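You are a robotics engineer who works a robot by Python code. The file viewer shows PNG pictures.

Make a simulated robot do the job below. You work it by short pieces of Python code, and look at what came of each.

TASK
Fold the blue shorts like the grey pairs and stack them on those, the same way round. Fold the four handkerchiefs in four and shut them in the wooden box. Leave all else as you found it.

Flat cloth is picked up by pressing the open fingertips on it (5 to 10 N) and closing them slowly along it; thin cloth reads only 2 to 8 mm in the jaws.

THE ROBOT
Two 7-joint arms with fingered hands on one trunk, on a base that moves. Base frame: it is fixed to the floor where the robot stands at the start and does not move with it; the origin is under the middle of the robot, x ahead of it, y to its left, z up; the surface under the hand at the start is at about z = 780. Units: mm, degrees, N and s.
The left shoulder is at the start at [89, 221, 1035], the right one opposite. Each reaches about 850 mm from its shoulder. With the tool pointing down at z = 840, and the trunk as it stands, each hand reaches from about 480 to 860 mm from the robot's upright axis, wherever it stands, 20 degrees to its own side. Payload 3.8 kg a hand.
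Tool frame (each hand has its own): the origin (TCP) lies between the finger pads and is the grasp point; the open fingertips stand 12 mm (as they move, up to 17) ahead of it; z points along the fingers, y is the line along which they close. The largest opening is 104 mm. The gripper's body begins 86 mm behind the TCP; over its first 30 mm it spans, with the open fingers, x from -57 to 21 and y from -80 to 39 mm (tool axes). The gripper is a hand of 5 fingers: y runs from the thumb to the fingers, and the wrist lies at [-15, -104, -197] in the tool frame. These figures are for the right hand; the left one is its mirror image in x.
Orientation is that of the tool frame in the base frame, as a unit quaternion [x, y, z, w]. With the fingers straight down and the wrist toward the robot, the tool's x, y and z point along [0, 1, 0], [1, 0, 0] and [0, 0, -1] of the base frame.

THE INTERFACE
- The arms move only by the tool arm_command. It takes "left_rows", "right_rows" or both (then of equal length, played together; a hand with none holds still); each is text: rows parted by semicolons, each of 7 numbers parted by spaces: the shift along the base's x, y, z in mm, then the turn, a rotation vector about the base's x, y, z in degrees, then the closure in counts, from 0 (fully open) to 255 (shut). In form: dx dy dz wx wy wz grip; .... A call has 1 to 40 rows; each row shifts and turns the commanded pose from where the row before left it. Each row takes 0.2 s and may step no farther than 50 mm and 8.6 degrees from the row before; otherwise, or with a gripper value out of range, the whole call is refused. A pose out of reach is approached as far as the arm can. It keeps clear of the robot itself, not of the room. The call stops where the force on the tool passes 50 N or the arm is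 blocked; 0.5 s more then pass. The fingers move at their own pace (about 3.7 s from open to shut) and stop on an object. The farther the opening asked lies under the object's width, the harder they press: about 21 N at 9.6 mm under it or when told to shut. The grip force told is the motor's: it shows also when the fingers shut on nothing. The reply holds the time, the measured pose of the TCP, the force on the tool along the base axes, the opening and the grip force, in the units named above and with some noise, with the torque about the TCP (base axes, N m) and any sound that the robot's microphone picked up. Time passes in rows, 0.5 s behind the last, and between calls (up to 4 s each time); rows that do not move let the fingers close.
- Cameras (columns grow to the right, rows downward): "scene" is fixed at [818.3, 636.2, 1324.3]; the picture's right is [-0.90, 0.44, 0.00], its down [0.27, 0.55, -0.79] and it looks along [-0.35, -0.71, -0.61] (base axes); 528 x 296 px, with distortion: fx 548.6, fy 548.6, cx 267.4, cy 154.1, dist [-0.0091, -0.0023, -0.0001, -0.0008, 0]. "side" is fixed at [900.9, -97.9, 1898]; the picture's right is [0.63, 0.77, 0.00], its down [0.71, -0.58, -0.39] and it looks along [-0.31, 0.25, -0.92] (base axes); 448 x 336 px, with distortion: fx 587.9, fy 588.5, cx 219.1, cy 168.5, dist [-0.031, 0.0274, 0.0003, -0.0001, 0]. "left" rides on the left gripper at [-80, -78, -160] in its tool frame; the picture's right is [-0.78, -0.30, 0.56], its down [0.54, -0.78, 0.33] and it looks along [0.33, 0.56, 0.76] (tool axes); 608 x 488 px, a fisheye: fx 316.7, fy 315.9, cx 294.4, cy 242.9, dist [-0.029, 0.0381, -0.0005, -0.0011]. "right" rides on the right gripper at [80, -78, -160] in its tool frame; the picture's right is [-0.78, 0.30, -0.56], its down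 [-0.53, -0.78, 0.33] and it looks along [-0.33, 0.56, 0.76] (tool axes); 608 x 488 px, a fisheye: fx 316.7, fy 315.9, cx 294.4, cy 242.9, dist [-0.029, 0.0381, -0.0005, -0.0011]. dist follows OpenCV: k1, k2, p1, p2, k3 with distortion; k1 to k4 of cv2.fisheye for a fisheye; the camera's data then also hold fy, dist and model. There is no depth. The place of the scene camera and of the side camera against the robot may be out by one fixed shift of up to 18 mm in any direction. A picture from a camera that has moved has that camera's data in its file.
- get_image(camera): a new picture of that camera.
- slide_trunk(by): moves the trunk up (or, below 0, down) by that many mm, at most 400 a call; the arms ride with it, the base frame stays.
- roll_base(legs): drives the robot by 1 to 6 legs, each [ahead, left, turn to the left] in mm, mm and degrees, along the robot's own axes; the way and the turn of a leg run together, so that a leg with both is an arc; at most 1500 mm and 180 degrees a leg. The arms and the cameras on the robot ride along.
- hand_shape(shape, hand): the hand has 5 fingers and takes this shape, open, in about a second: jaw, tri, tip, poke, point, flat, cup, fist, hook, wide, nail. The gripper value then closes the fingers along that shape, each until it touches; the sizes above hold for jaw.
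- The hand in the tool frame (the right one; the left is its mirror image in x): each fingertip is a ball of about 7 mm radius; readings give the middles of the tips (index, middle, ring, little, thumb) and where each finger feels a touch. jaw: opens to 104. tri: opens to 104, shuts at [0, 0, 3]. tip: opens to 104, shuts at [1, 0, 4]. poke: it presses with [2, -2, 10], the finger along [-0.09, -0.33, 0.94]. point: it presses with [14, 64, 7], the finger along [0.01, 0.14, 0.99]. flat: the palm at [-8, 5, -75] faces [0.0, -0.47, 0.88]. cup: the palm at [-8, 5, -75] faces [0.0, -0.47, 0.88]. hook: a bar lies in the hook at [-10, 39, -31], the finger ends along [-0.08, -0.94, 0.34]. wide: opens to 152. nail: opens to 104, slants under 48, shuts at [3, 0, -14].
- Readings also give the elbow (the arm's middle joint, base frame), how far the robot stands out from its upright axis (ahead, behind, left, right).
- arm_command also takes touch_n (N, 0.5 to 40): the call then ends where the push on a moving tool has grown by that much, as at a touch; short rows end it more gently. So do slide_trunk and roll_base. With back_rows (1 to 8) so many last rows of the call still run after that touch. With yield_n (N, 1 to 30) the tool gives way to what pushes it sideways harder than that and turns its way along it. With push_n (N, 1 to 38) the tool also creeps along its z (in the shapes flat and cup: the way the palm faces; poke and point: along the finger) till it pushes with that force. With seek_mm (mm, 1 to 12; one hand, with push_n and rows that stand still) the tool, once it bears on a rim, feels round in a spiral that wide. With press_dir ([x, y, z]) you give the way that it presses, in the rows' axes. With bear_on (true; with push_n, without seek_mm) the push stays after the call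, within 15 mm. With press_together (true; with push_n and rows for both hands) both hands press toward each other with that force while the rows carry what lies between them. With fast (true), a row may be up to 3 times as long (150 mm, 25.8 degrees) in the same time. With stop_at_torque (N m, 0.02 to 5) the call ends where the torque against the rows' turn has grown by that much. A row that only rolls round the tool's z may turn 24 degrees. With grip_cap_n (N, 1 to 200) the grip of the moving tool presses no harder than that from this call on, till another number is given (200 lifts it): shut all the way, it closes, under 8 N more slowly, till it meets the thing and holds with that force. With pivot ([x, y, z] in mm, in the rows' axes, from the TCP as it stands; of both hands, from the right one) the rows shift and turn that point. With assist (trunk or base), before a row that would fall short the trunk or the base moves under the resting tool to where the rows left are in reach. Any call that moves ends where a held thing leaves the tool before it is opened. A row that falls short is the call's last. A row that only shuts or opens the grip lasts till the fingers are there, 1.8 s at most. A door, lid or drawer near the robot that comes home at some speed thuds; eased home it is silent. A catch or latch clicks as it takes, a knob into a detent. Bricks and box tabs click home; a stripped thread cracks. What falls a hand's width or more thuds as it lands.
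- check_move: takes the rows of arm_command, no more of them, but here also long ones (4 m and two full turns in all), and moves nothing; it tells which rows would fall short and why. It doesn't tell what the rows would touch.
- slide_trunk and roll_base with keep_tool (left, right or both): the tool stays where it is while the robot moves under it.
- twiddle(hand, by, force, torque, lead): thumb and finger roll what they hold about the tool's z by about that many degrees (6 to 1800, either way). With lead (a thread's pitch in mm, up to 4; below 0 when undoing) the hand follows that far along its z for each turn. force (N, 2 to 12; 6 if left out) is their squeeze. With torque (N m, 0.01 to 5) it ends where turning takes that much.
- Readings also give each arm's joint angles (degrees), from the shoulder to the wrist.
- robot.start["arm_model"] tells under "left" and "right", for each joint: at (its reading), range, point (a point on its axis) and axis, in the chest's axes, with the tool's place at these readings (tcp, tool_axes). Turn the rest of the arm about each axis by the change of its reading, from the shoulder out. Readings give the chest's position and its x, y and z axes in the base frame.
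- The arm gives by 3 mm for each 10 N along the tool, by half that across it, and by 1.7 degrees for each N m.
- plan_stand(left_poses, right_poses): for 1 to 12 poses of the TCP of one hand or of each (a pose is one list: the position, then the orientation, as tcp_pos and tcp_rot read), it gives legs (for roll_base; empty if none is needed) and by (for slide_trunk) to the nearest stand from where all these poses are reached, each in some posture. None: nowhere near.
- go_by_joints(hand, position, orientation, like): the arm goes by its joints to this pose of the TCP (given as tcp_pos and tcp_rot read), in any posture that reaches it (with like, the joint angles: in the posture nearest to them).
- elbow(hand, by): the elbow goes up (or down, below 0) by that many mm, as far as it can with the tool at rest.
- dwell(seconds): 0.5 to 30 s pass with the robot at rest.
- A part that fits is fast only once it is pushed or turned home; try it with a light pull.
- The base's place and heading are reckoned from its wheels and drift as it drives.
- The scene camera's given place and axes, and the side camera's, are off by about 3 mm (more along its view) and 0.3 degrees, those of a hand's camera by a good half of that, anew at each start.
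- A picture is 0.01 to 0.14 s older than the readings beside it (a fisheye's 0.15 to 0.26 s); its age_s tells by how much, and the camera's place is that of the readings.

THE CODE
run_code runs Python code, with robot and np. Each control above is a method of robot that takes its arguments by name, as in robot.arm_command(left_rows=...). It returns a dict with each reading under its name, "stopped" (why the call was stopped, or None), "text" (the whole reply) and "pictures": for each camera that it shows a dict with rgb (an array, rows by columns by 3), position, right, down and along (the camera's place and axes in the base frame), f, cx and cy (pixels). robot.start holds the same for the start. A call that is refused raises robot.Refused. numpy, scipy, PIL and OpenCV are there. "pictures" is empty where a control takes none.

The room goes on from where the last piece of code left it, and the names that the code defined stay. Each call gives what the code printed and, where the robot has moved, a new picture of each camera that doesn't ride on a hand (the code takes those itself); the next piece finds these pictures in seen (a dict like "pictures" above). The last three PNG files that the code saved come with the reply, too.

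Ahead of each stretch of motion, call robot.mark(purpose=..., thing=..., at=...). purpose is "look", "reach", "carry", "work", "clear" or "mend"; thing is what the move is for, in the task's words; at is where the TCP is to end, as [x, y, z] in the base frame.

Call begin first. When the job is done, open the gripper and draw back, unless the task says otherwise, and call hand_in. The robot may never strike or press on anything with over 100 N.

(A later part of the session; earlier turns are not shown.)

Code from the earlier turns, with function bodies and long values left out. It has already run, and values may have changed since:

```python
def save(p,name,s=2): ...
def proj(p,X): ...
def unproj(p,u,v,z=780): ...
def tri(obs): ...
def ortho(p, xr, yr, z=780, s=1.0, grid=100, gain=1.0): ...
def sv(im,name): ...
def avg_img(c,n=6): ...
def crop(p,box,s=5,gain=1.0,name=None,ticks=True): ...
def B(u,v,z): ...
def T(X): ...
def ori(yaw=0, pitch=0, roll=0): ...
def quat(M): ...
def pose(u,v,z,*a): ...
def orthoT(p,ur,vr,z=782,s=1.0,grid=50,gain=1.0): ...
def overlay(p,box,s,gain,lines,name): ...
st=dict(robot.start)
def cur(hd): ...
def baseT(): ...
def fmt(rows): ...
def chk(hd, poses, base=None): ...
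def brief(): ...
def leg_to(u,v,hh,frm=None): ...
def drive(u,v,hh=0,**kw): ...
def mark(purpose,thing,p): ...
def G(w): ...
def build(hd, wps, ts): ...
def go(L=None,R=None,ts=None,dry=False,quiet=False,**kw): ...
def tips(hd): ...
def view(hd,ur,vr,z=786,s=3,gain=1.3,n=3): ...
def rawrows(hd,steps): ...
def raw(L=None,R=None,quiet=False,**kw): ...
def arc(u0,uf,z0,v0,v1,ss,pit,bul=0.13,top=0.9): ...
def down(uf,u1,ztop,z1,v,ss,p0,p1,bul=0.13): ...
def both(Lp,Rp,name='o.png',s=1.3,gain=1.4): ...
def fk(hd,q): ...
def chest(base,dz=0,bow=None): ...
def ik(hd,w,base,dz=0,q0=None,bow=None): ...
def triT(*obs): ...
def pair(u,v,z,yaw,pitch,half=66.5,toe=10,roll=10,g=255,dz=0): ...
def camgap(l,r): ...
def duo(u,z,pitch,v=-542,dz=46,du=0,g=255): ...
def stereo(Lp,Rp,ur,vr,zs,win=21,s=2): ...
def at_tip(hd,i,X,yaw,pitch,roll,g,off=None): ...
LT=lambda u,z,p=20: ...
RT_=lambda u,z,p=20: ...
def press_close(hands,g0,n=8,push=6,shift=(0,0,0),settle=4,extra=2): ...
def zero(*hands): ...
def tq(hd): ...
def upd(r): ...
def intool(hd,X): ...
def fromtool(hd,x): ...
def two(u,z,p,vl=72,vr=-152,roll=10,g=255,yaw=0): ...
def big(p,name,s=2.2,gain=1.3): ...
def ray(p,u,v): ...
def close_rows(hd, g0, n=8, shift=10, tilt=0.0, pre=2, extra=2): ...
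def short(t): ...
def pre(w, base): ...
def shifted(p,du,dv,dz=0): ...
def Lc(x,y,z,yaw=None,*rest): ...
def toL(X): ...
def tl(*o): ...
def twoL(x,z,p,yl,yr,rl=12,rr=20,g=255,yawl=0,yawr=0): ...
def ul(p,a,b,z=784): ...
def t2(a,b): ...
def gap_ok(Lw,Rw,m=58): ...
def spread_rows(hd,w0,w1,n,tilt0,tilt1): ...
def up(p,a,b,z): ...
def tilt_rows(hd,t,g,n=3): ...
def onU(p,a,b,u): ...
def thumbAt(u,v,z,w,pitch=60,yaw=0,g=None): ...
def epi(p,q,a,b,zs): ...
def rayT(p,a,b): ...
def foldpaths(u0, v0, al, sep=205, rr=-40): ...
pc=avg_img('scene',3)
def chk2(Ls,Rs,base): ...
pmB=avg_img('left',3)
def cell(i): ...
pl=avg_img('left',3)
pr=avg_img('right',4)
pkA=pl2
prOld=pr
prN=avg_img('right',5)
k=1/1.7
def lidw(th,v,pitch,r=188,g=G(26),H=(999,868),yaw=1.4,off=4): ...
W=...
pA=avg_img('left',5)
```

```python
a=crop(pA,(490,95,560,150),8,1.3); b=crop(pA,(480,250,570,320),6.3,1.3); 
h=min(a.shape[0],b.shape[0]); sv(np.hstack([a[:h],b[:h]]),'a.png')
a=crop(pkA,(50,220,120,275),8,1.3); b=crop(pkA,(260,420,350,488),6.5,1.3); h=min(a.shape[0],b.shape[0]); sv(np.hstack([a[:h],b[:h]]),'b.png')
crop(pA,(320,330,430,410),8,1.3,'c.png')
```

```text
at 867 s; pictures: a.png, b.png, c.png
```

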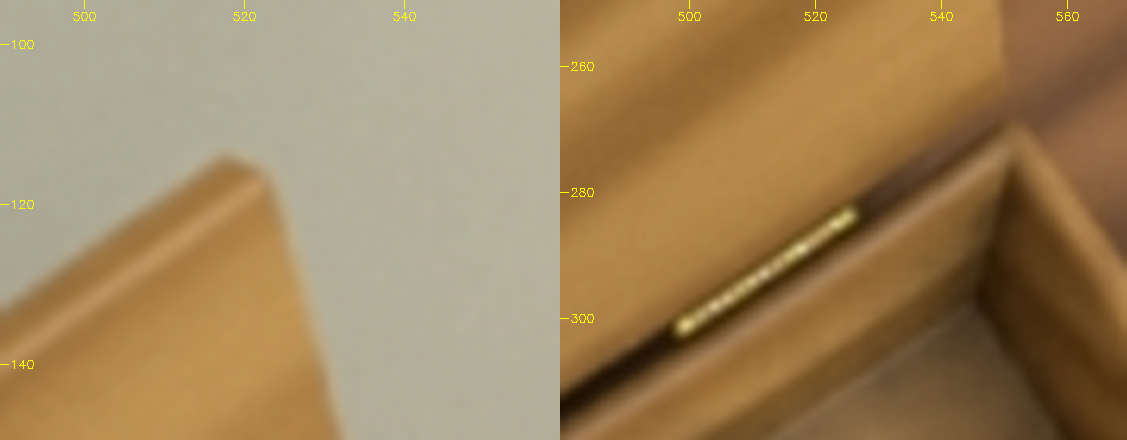

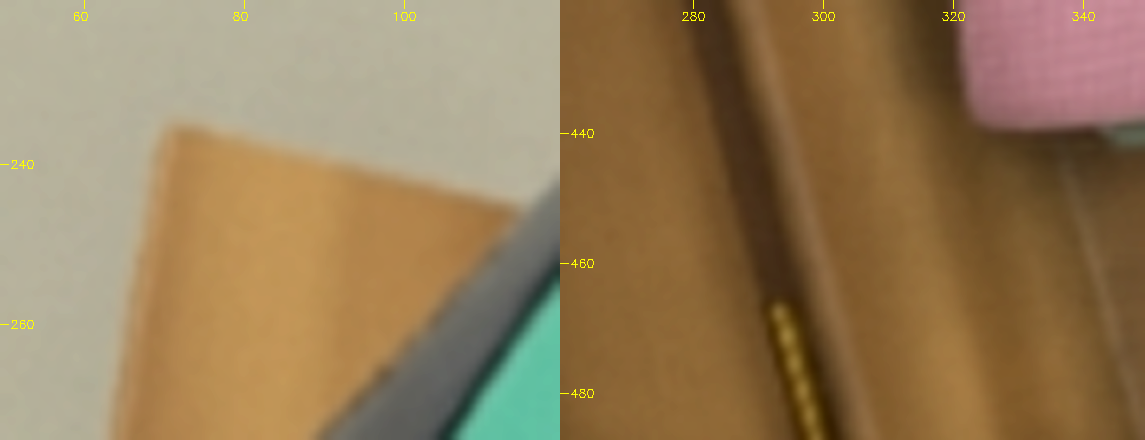

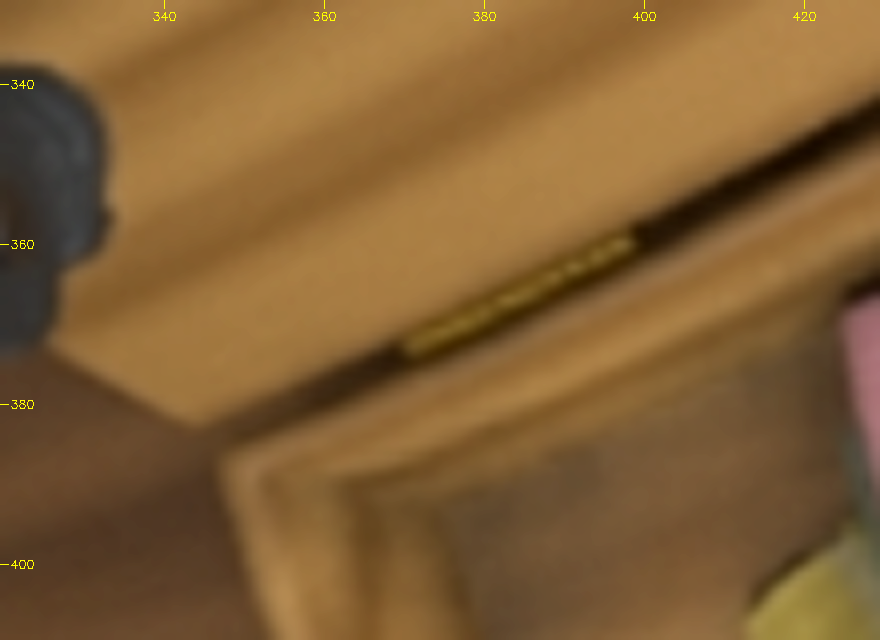

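```python
print('top right',triT((pA,523,116.5),(pkA,70.5,235.5)))
print('hinge L inner end',triT((pA,399,359.5),(pkA,293,466)))
def onZ(p,a,b,z): return T(unproj(p,a,b,z)).round(1)
for z in (860,864,868): print(z,'hinges',[onZ(pA,a,b,z) for a,b in[(527,283),(498,302),(399,359.5),(369.5,373.5)]],'far corners',onZ(pA,552.5,268.5,z),onZ(pA,346.5,386.5,z))
for z in (860,864,868): print(z,'front outer',onZ(pA,870*k,828*k,z),onZ(pA,1032*k,727*k,z),'| pkA',onZ(pkA,674*k,323*k,z),onZ(pkA,884*k,826*k,z),onZ(pkA,800*k,575*k,z))
for z in (1055,1060,1066): print(z,'edge',[onZ(pA,a,b,z) for a,b in[(523,116.5),(700*k,330*k),(540*k,437*k)]],'back',onZ(pA,518,113.5,z-2))
print('pink corner',triT((pA,725*k,627*k),(pkA,551*k,746*k)),triT((pA,765*k,785*k),(pkA,754*k,712*k)),triT((pA,941*k,724*k),(pkA,711*k,493*k)))
```

```text
top right (array([1037.5,  250.8, 1074.5]), array([0.2, 0.2]))
hinge L inner end (array([999. , 465.3, 867. ]), array([1., 1.]))
860 hinges [array([1003.5,  280.4,  860. ]), array([1003.5,  323.8,  860. ]), array([1000.9,  466.1,  860. ]), array([1000.6,  509.7,  860. ])] far corners [1000.   242.8  860. ] [996.5 546.5 860. ]
864 hinges [array([1002.2,  281.3,  864. ]), array([1002.2,  324.3,  864. ]), array([999.7, 465.1, 864. ]), array([999.4, 508.2, 864. ])] far corners [998.8 244.1 864. ] [995.3 544.6 864. ]
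868 hinges [array([1001. ,  282.3,  868. ]), array([1001. ,  324.7,  868. ]), array([998.5, 464.1, 868. ]), array([998.2, 506.8, 868. ])] far corners [997.6 245.4 868. ] [994.2 542.7 868. ]
860 front outer [802.4 395.6 860. ] [812.8 281.  860. ] | pkA [806.7 236.7 860. ] [803.2 534.  860. ] [803.2 400.2 860. ]
864 front outer [803.3 395.3 864. ] [813.5 281.9 864. ] | pkA [806.6 239.4 864. ] [803.  532.4 864. ] [803.1 400.5 864. ]
868 front outer [804.2 395.  868. ] [814.3 282.8 868. ] | pkA [806.4 242.1 868. ] [802.9 530.7 868. ] [803.  400.8 868. ]
1055 edge [array([1054.8,  237.1, 1055. ]), array([1052.7,  356.1, 1055. ]), array([1050.9,  448.8, 1055. ])] back [1062.4  236.2 1053. ]
1060 edge [array([1050.3,  240.6, 1060. ]), array([1048.3,  356.4, 1060. ]), array([1046.6,  446.7, 1060. ])] back [1057.8  239.7 1058. ]
1066 edge [array([1045. ,  244.8, 1066. ]), array([1043. ,  356.8, 1066. ]), array([1041.3,  444.2, 1066. ])] back [1052.3  243.8 1064. ]
pink corner (array([982.5, 445.9, 823. ]), array([1.4, 1.4])) (array([853.7, 459.4, 820.2]), array([1.4, 1.4])) (array([837.3, 325. , 801.9]), array([0.9, 0.9]))
at 867 s; pictures: none, as the robot has not moved
```

```python
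Hh=np.array([999.5,867.])
def lidT(th,pitch,rt=186,w=20,v=450,gap=8.5):
    t=np.radians(th); d=np.array([-np.cos(t),np.sin(t)]); n=np.array([np.sin(t),np.cos(t)])
    q=Hh+rt*d-gap*n
    return thumbAt(q[0],v,q[1],w,pitch=pitch,yaw=1)
w0=lidT(101.3,2,gap=14,w=22); print(np.round(w0))
arc=[lidT(th,pt,rt) for th,pt,rt in[(92,6,186),(80,13,186),(65,23,187),(50,33,188),(35,43,189),(22,51,190),(12,57,192),(8,59,194)]]
print(np.round(arc)); print(short(chk('left',[(1036,450,1094,1,4,0),w0[:6]]+[w[:6] for w in arc]+[thumbAt(793,450,857,20)[:6]])))
mark('reach','lid of the wooden box',w0)
go(L=[(1036,450,1094,1,4,0,G(48)),(1041,450,1066,1,2,0,G(42)),(w0[0],450,w0[2],1,2,0,G(32))],ts=[4,7,10])
print(tips('left').round(1))
pB=avg_img('left',4); big(pB,'c.png',1.7,1.3); crop(pB,(230,220,400,380),5.5,1.3,'b.png')
```

```text
[1041.  450. 1055.    1.    2.    0.  201.]
[[1015.  450. 1057.    1.    6.    0.  206.]
 [ 975.  450. 1055.    1.   13.    0.  206.]
 [ 928.  450. 1042.    1.   23.    0.  206.]
 [ 885.  450. 1017.    1.   33.    0.  206.]
 [ 851.  450.  982.    1.   43.    0.  206.]
 [ 829.  450.  945.    1.   51.    0.  206.]
 [ 817.  450.  915.    1.   57.    0.  206.]
 [ 813.  450.  902.    1.   59.    0.  206.]]
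every row is in reach
t869.6 base[208.2 396.7 -31. ] l: p[1041.4  449.8 1056.3] F[0.6 0.  0.7] w33.2 gf0.2 | r: p[485.8 -91.9 954.5] F[0.1 0.2 0.6] w38.9 gf0.0  
[[1064.9  444.7 1052.8]
 [1063.9  460.9 1053.3]
 [1064.9  479.5 1056.6]
 [1066.   492.7 1070.2]
 [1018.2  448.6 1053. ]]
at 870 s; pictures: scene, side, c.png, b.png
```

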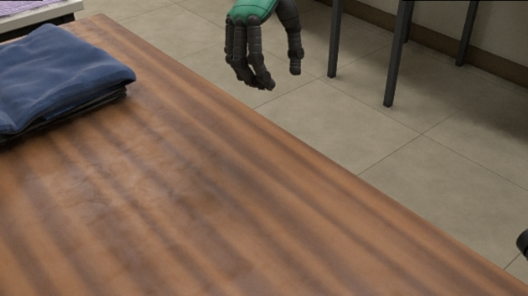

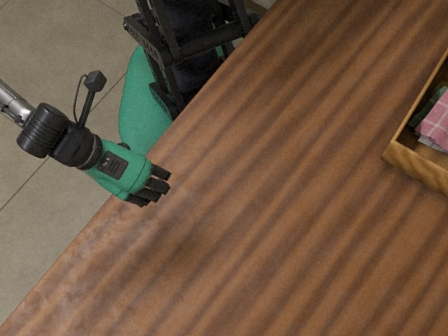

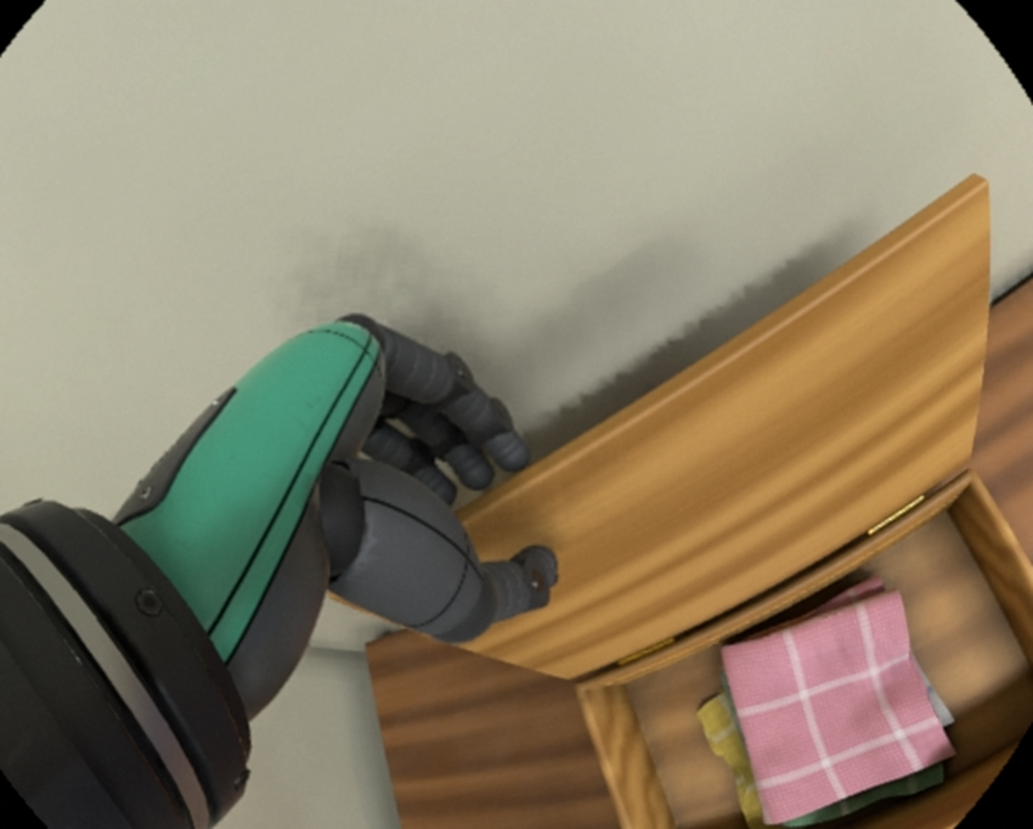

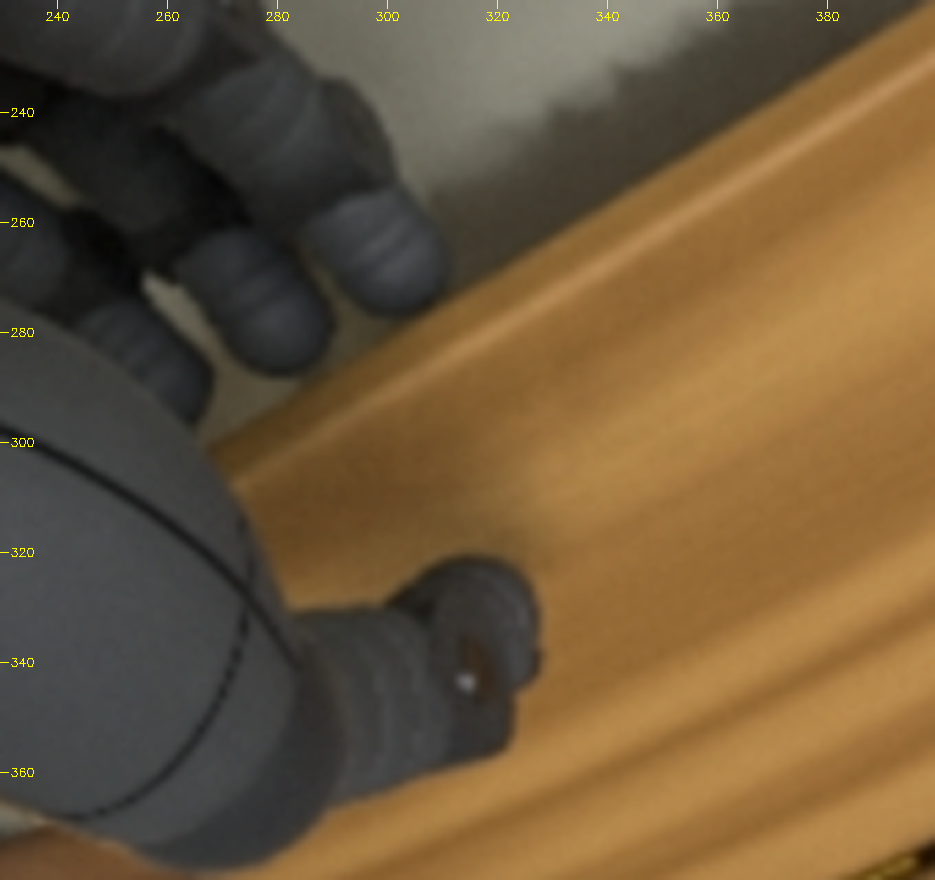

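```python
print('top right',triT((pA,523,116.5),(pB,987*k,182*k)),triT((pB,987*k,182*k),(pkA,70.5,235.5)))
for z in (1055,1060,1066,1072): print(z,'pB',[onZ(pB,a,b,z) for a,b in[(987*k,182*k),(380,241),(300,291)]],'pA',[onZ(pA,a,b,z) for a,b in[(700*k,330*k),(540*k,437*k)]])
for z in (864,868): print(z,[onZ(pB,a*k,b*k,z) for a,b in[(923,498),(869,532),(676,641),(620,663),(970,470),(577,684)]])
```

```text
top right (array([1038.2,  250.1, 1073.5]), array([0.1, 0.1])) (array([1037.6,  251. , 1074.5]), array([0., 0.]))
1055 pB [array([1048.7,  234.6, 1055. ]), array([1048.9,  390.2, 1055. ]), array([1047.7,  449. , 1055. ])] pA [array([1052.7,  356.1, 1055. ]), array([1050.9,  448.8, 1055. ])]
1060 pB [array([1045.9,  238.8, 1060. ]), array([1046. ,  389.4, 1060. ]), array([1044.8,  446.4, 1060. ])] pA [array([1048.3,  356.4, 1060. ]), array([1046.6,  446.7, 1060. ])]
1066 pB [array([1042.4,  243.8, 1066. ]), array([1042.6,  388.6, 1066. ]), array([1041.5,  443.3, 1066. ])] pA [array([1043. ,  356.8, 1066. ]), array([1041.3,  444.2, 1066. ])]
1072 pB [array([1039. ,  248.9, 1072. ]), array([1039.2,  387.7, 1072. ]), array([1038.1,  440.2, 1072. ])] pA [array([1037.7,  357.2, 1072. ]), array([1036.1,  441.6, 1072. ])]
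864 [array([998.3, 281.7, 864. ]), array([998.8, 322.6, 864. ]), array([995.1, 463.8, 864. ]), array([996.3, 505.8, 864. ]), array([995.8, 245.4, 864. ]), array([993.2, 541.5, 864. ])]
868 [array([997.8, 282.7, 868. ]), array([998.3, 323.2, 868. ]), array([994.7, 462.7, 868. ]), array([995.8, 504.2, 868. ]), array([995.4, 246.8, 868. ]), array([992.8, 539.5, 868. ])]
at 870 s; pictures: none, as the robot has not moved
```

```python
Hh=np.array([998.,867.])
mark('work','lid of the wooden box',lidT(78,14,190))
r=go(L=[lidT(100,3,188,gap=14,w=22),lidT(91,7,190),lidT(78,14,190)],ts=[2,5,9],touch_n=6); print(r['stopped']); print([l for l in r['text'].split('\n') if 'sound' in l.lower() or 'heard' in l.lower() or 'micro' in l.lower()], st.get('left_touch'))
pC=avg_img('left',3); big(pC,'c.png',1.7,1.3)
```

```text
t871.5 base[208.2 396.7 -31. ] l: p[1004.6  450.7 1061.2] F[ 0.9 -0.4  0.7] w16.7 gf0.2 | r: p[485.6 -91.8 954.6] F[0.1 0.5 0.6] w38.9 gf0.0 STOP: stopped in row 6 (left hand): the held thing left the tool; the commanded pose is now the measured one
stopped in row 6 (left hand): the held thing left the tool; the commanded pose is now the measured one
[] None
at 872 s; pictures: scene, side, c.png
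```

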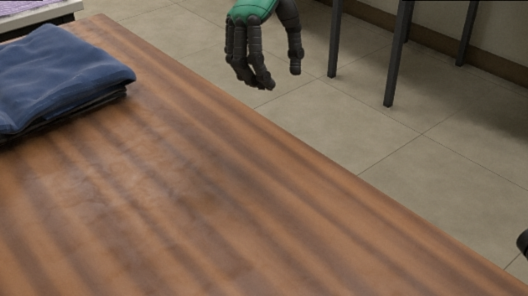

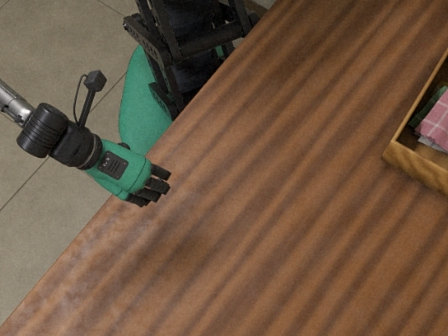

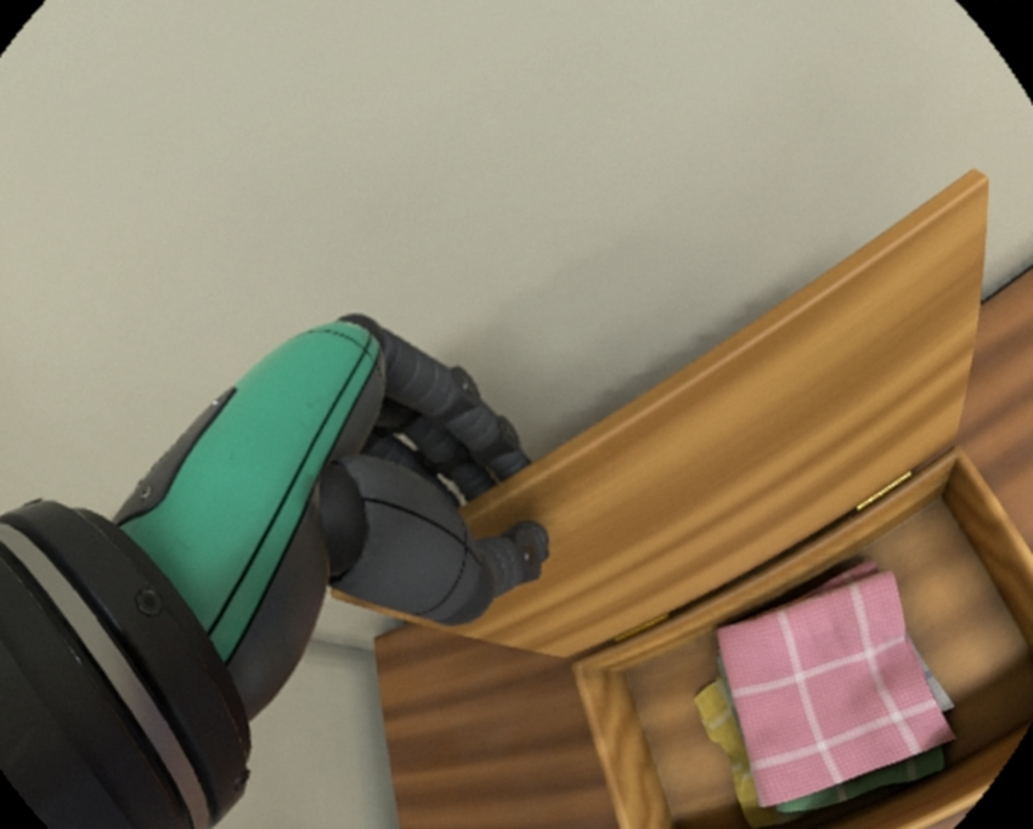

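```python
arc=[lidT(th,pt,rt) for th,pt,rt in[(78,14,190),(64,23,190),(50,33,191),(36,42,192),(24,50,194),(14,56,196),(9,58,198)]]
mark('work','lid of the wooden box',arc[-1])
r=go(L=arc,ts=[4,7,10,13,16,19,22]); print(r['stopped']); print(tips('left').round(1), st.get('left_touch'))
pC=avg_img('left',3); big(pC,'c.png',1.7,1.3)
pr=avg_img('right',4); crop(pr,(0,0,240,140),4,1.3,'b.png')
```

```text
t876.4 base[208.2 396.7 -31. ] l: p[808.7 449.4 905.2] F[ 2.3 -0.6 -1.9] w20.8 gf0.0 | r: p[485.8 -91.8 954.5] F[0.  0.4 0.7] w38.9 gf0.1  
None
[[821.2 443.4 917.6]
 [820.6 460.7 917.4]
 [818.3 477.5 920.5]
 [808.4 492.4 927.6]
 [800.9 449.3 888.7]] [None, None, None, None, [0.4, -12.3, -2.0]]
at 876 s; pictures: scene, side, c.png, b.png
```

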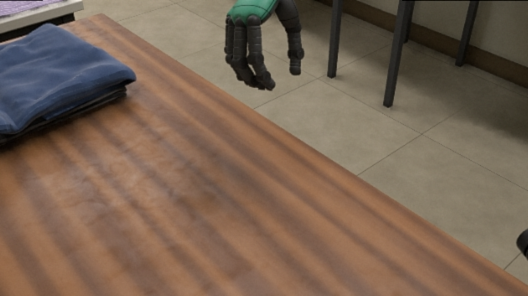

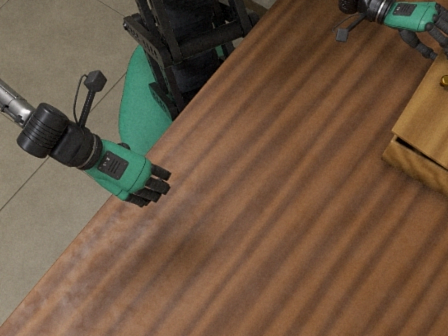

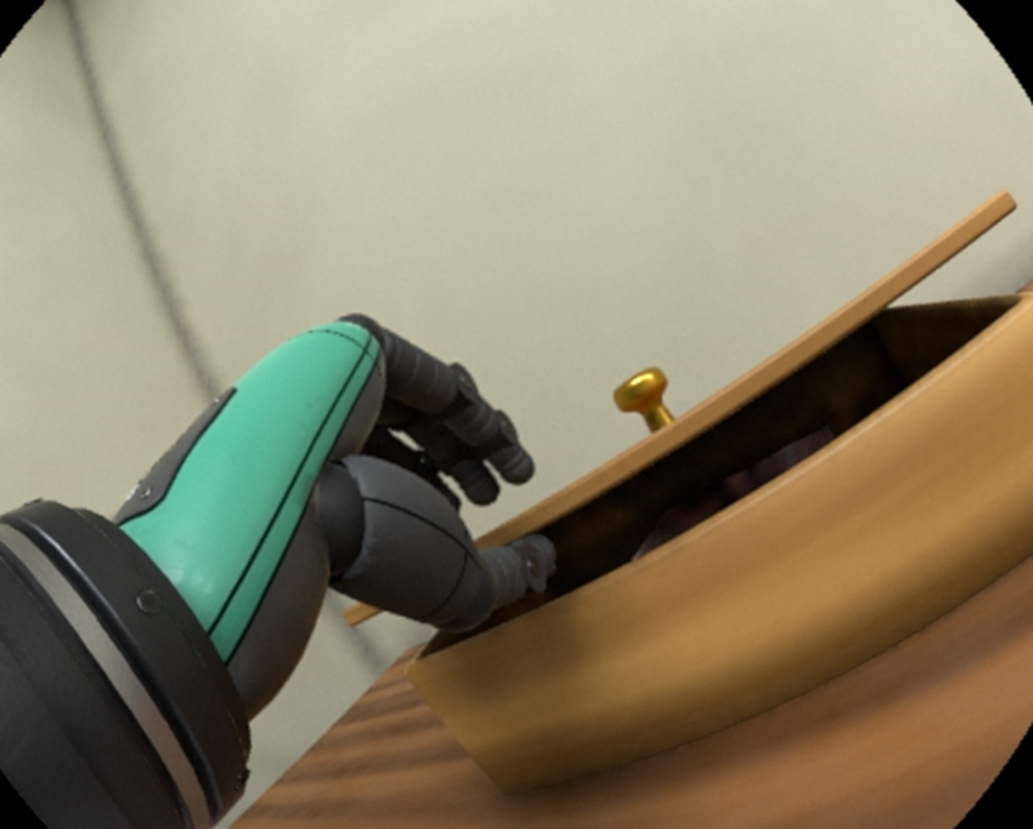

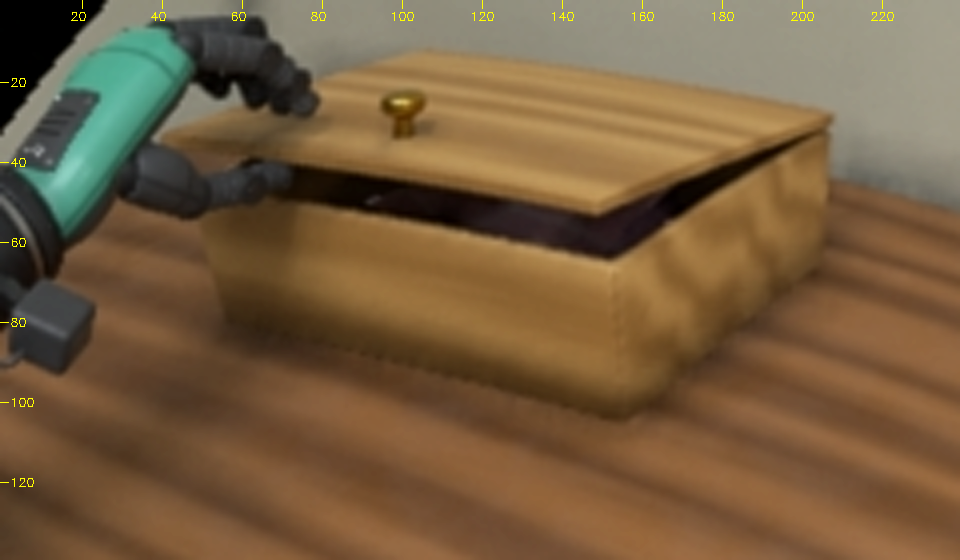

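```python
ps=avg_img('side',5); crop(ps,(365,20,448,200),5,1.3,'a.png'); PS=shifted(ps,-7,-22)
print(triT((pC,1016*k,205*k),(pr,149,53.5)), triT((pC,1006*k,191*k),(pr,149,51)))
print([onZ(pr,149,53.5,z) for z in (893,897)],[onZ(pr,153,64,z) for z in (860,864)])
print([onZ(PS,391,130,z) for z in (900,905)],onZ(PS,383,157,783))
print(onU(pC,700*k,528*k,803),onU(pC,560*k,598*k,803),onU(pC,700*k,432*k,792),onU(pC,560*k,516*k,792))
```

```text
(array([795.8, 243.2, 900. ]), array([2.3, 2.3])) (array([796.2, 243.2, 905. ]), array([1.8, 1.8]))
[array([811.8, 256.4, 893. ]), array([805.1, 250.8, 897. ])] [array([833.4, 266.1, 860. ]), array([827.2, 261.1, 864. ])]
[array([805.6, 260.2, 900. ]), array([805.8, 257.2, 905. ])] [819.2 265.8 783. ]
[803.  393.6 868.2] [803.  450.1 869.3] [792.  376.5 897.8] [792.  428.4 898. ]
at 876 s; pictures: a.png
```

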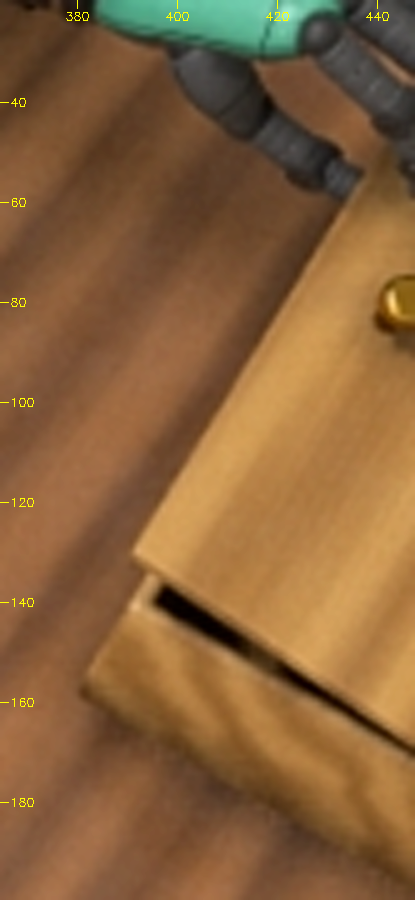

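```python
W=[thumbAt(796.5,450,881,21,pitch=59,yaw=1),thumbAt(793.5,450,872,25,yaw=1),thumbAt(793,450,862,30,yaw=1),thumbAt(792,450,853,36,yaw=1)]
mark('work','lid of the wooden box',W[-1])
r=go(L=W,ts=[2,5,9,12],touch_n=4); print(r['text']); print(tips('left').round(1))
pC=avg_img('left',3); big(pC,'c.png',1.7,1.3)
pr=avg_img('right',4); crop(pr,(0,0,240,140),4,1.3,'b.png')
```

```text
t879.3 base[208.2 396.7 -31. ] l: p[802.7 450.8 876.7] F[ 1.3 -0.9 -0.8] w33.8 gf0.0 | r: p[485.7 -91.9 954.5] F[-0.1  0.3  0.7] w38.9 gf0.0  
t: 879.3
left_tcp_pos: [663.1, 638.6, 876.7]
left_tcp_rot: [0.525, 0.69, 0.398, 0.302]
left_wrist_force: [1.5, -0.5, -0.8]
left_wrist_torque: [-0.05, -0.1, 0.16]
left_width: 33.8
left_gripper_force: 0.0
left_shape: jaw
left_fingertips: [[-6.2, 24.4, 4.8], [11.4, 24.9, 4.7], [27.4, 26.1, 1.1], [42.9, 28.6, -12.0], [0.0, -26.2, 3.0]]
left_joint angles: [-4.7, 57.6, -26.0, 126.2, -59.5, -77.6, 100.9]
left_elbow: [270.7, 864.1, 960.0]
right_tcp_pos: [493.2, 33.5, 954.5]
right_tcp_rot: [0.595, 0.78, 0.117, -0.151]
right_wrist_force: [-0.2, 0.3, 0.7]
right_wrist_torque: [-0.08, 0.02, -0.03]
right_width: 38.9
right_gripper_force: 0.0
right_shape: jaw
right_fingertips: [[6.6, 26.7, 3.8], [-10.6, 26.0, 4.2], [-27.4, 27.0, -0.4], [-42.4, 27.7, -12.3], [0.2, -26.2, 3.3]]
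right_joint angles: [72.1, 79.0, -59.3, 103.5, 112.4, -61.0, -7.2]
right_elbow: [86.8, -87.0, 1105.0]
left joints allow a turn about the tool's z of: [130.0, -160.0]
trunk travel left (down, up): [-208.0, 249.0]
robot x, y, heading: [101.5, 436.4, -16.4]
stands out: [560.0, 390.0, 540.0, 570.0]
chest position: [116.2, 429.0, 1135.0]
chest axes: [[0.9462, -0.2807, -0.1613], [0.2844, 0.9587, 0.0001], [0.1546, -0.0459, 0.9869]]
[[819.1 444.9 895.4]
 [819.  462.5 895.9]
 [816.3 478.4 898.8]
 [805.9 493.8 907.5]
 [792.1 450.7 852.5]]
at 879 s; pictures: scene, side, c.png, b.png
```

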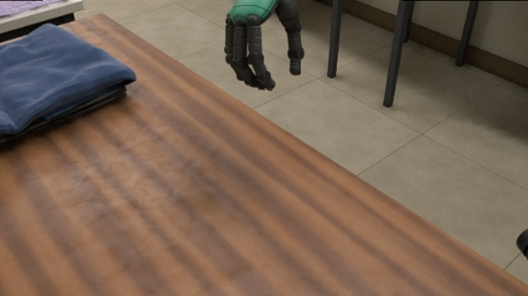

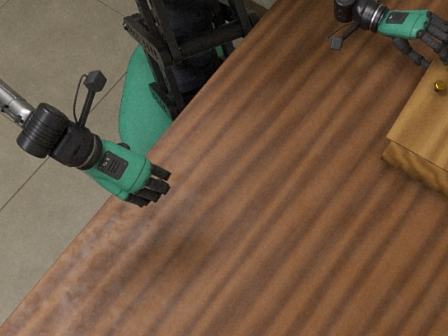

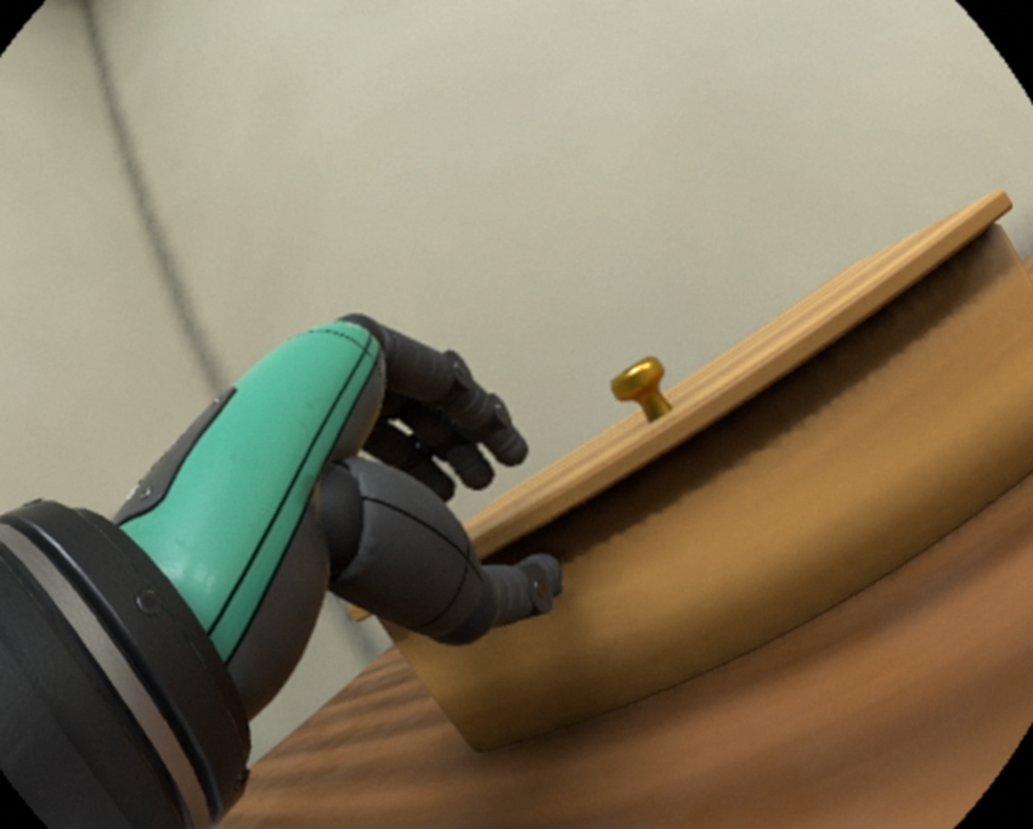

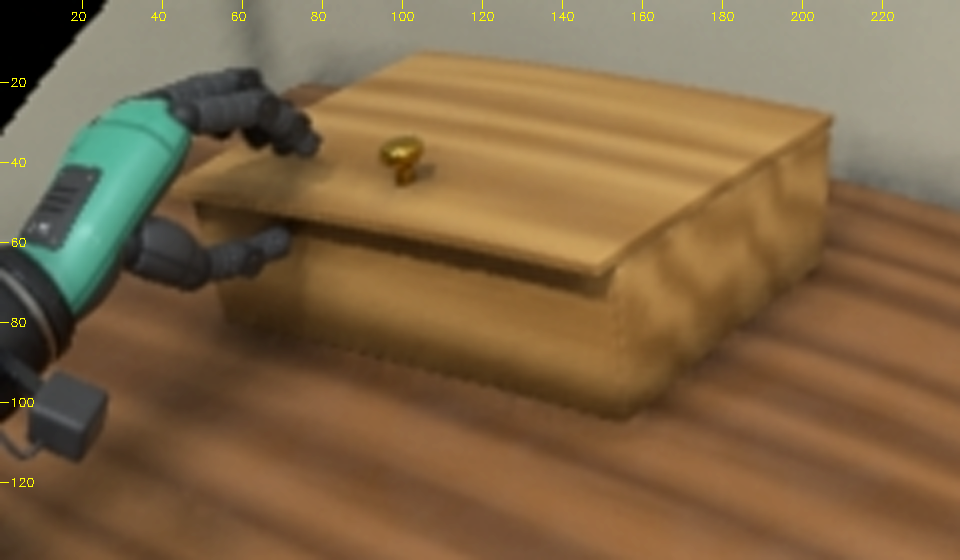

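```python
Lw=[(765,448,880,0,58,0,G(55)),(735,425,925,-12,45,0,G(80)),(700,370,1000,-35,15,0,0)]
pR,MR=cur('right'); Rw=[(*pR,0.5,0,22,g) for g in (G(60),G(85),0)]
mark('clear','lid of the wooden box',Lw[-1])
go(L=Lw,ts=[4,8,14]); print(T(st['left_elbow']))
pl=avg_img('left',4); big(pl,'c.png',1.7,1.3)
pr=avg_img('right',4); big(pr,'b.png',1.7,1.3)
pc=avg_img('scene',4); crop(pc,(0,0,200,170),4.5,1.3,'a.png')
```

```text
Traceback (most recent call last):
  File "code318", line 4, in <module>
    go(L=Lw,ts=[4,8,14]); print(T(st['left_elbow']))
    ~~^^^^^^^^^^^^^^^^^^
  File "code9", line 32, in go
    raise RuntimeError(c)
RuntimeError: left hand would fall short: row 7, 8, 9, 10, 11, 12, 13, 14 (row 7: joint 4 at its end (1 is at the shoulder); short by 8.0 mm and 2.0 degrees; the last pose is in reach with the trunk moved by 100.0 mm; with assist the robot looks for a place from which the rows are in reach)
left fingertips at the last pose, as now bent (base frame): [[606.0, 520.0, 1003.0], [611.0, 536.0, 1003.0], [618.0, 552.0, 1006.0], [622.0, 566.0, 1019.0], [562.0, 543.0, 990.0]]
at 879 s; pictures: scene, side
```

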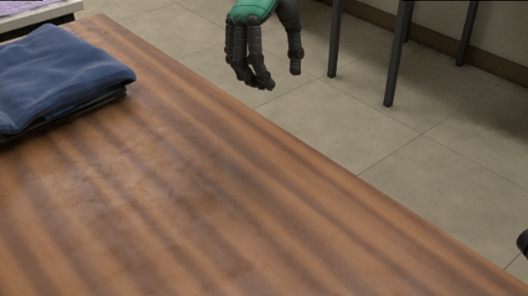

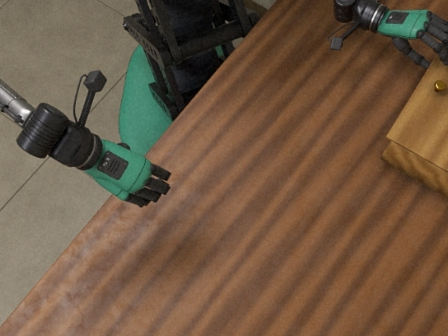

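```python
for Lw in ([(768,445,879,-2,57,0,G(55)),(740,390,915,-18,38,0,G(80)),(700,290,970,-38,10,0,0)],
           [(768,445,879,-2,57,0,G(55)),(745,400,915,-15,32,0,G(80)),(715,310,970,-35,5,0,0)]):
    print(short(chk('left',[w[:6] for w in Lw]))[:200],[round(camgap(l,(*cur('right')[0],0,0,22,0))) for l in Lw])
    go(L=Lw,ts=[4,9,16],dry=True)
```

```text
left hand would fall short: row 2, 3 (row 2: joint 4 at its end (1 is at the shoulder); short by 23.0 mm and 8.0 degrees; another posture of the arm reaches the last pose; with assist the robot looks  [537, 488, 403]
left max step 18.8 5.0
left hand would fall short: row 8, 9, 10, 11, 12, 13, 14, 15, 16 (row 8: joint 4 at its end (1 is at the shoulder); short by 9.0 mm and 3.0 degrees; another posture of the arm reaches the last pose; with assist the robot looks for a place from which the rows are in reach)
left hand would fall short: row 2, 3 (row 2: joint 4 at its end (1 is at the shoulder); short by 24.0 mm and 11.0 degrees; another posture of the arm reaches the last pose; with assist the robot looks [537, 487, 419]
left max step 17.4 5.6
left hand would fall short: row 8, 9, 10, 11, 12, 13, 14, 15, 16 (row 8: joint 4 at its end (1 is at the shoulder); short by 14.0 mm and 5.0 degrees; another posture of the arm reaches the last pose; with assist the robot looks for a place from which the rows are in reach)
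at 879 s; pictures: scene, side
```

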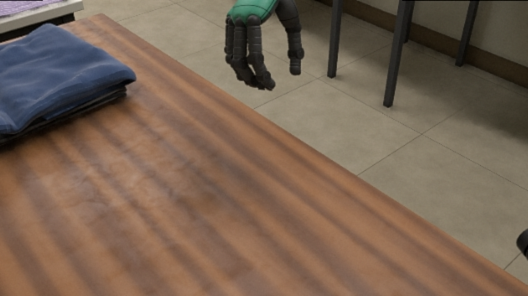

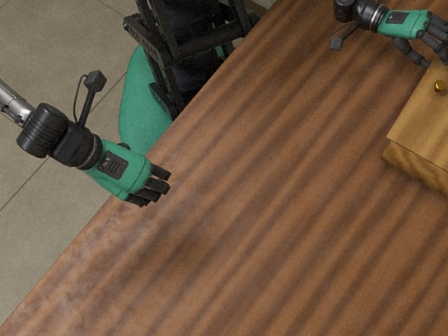

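```python
mark('clear','lid of the wooden box',(610,410,900))
go(L=[(770,447,880,-1,57,0,G(60)),(760,438,900,-4,50,0,G(90))],ts=[4,9])
drive(58,367,-31); print(T(st['left_elbow']))
pl=avg_img('left',4); big(pl,'c.png',1.7,1.3)
pr=avg_img('right',4); big(pr,'b.png',1.7,1.3)
pc=avg_img('scene',4); crop(pc,(0,0,200,170),4.5,1.3,'a.png')
```

```text
t881.6 base[208.2 396.7 -31. ] l: p[760.1 438.1 899.7] F[ 0.9 -0.8 -1.1] w89.1 gf0.0 | r: p[485.7 -91.9 954.5] F[0.1 0.5 0.6] w38.9 gf0.1  
t883.3 base[ 58.9 362.2 -31.1] l: p[614.2 408.3 898.9] F[ 1.3 -0.  -1.1] w89.4 gf0.1 | r: p[ 340.8 -122.3  954.4] F[0.3 0.3 0.7] w38.9 gf0.1  
[342.2 758.3 998.9]
at 883 s; pictures: scene, side, c.png, b.png, a.png
```

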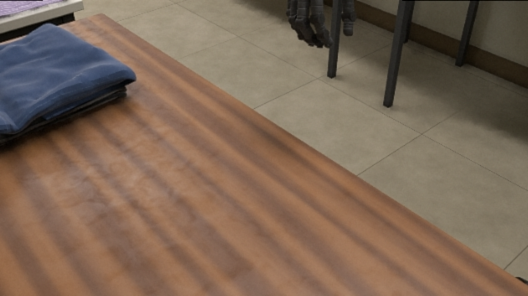

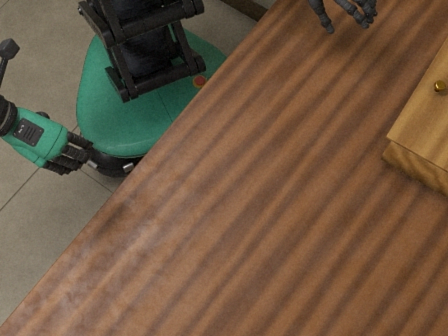

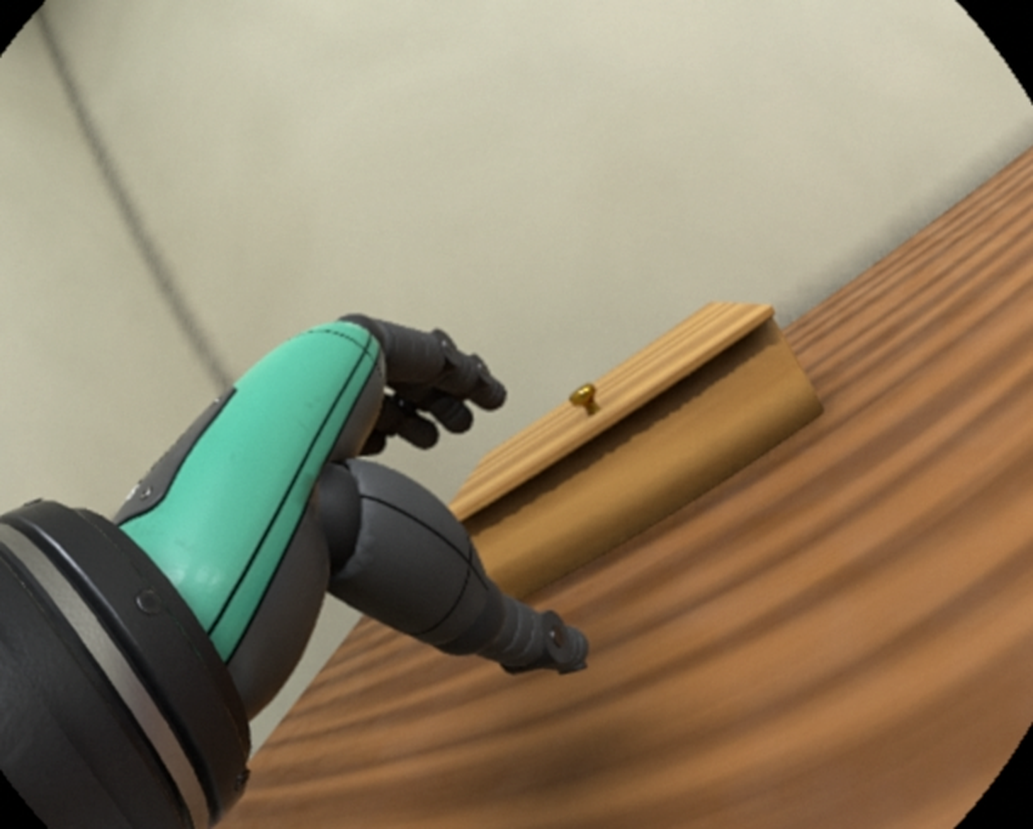

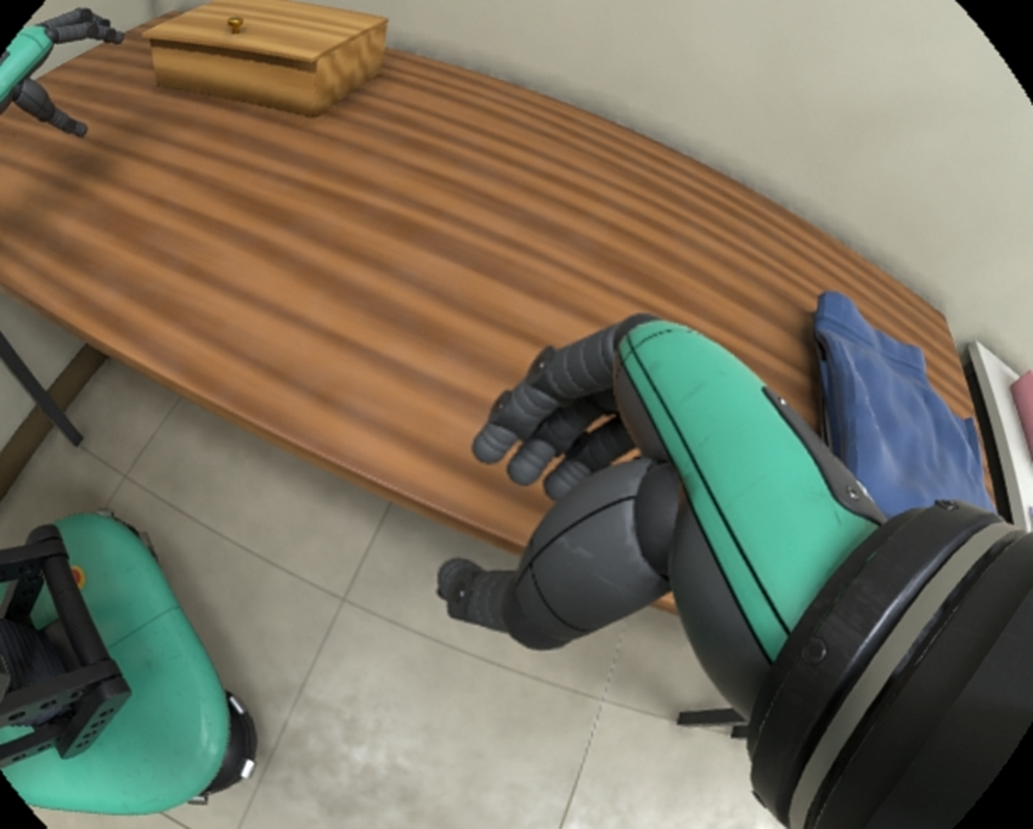

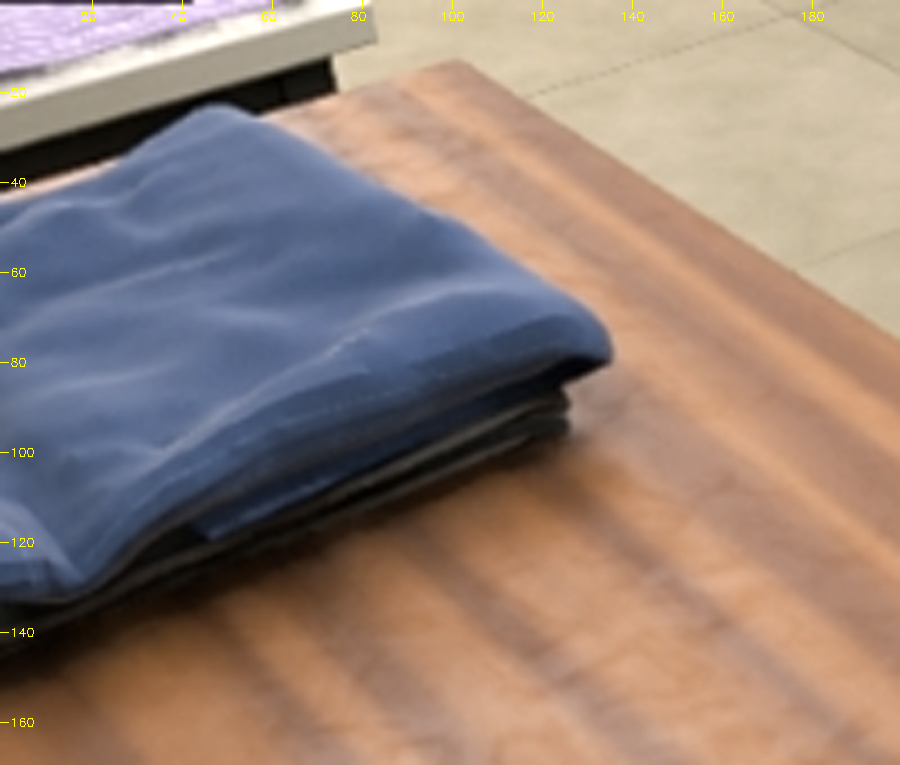

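Request:
hand_in()

```text
Handed in.
```

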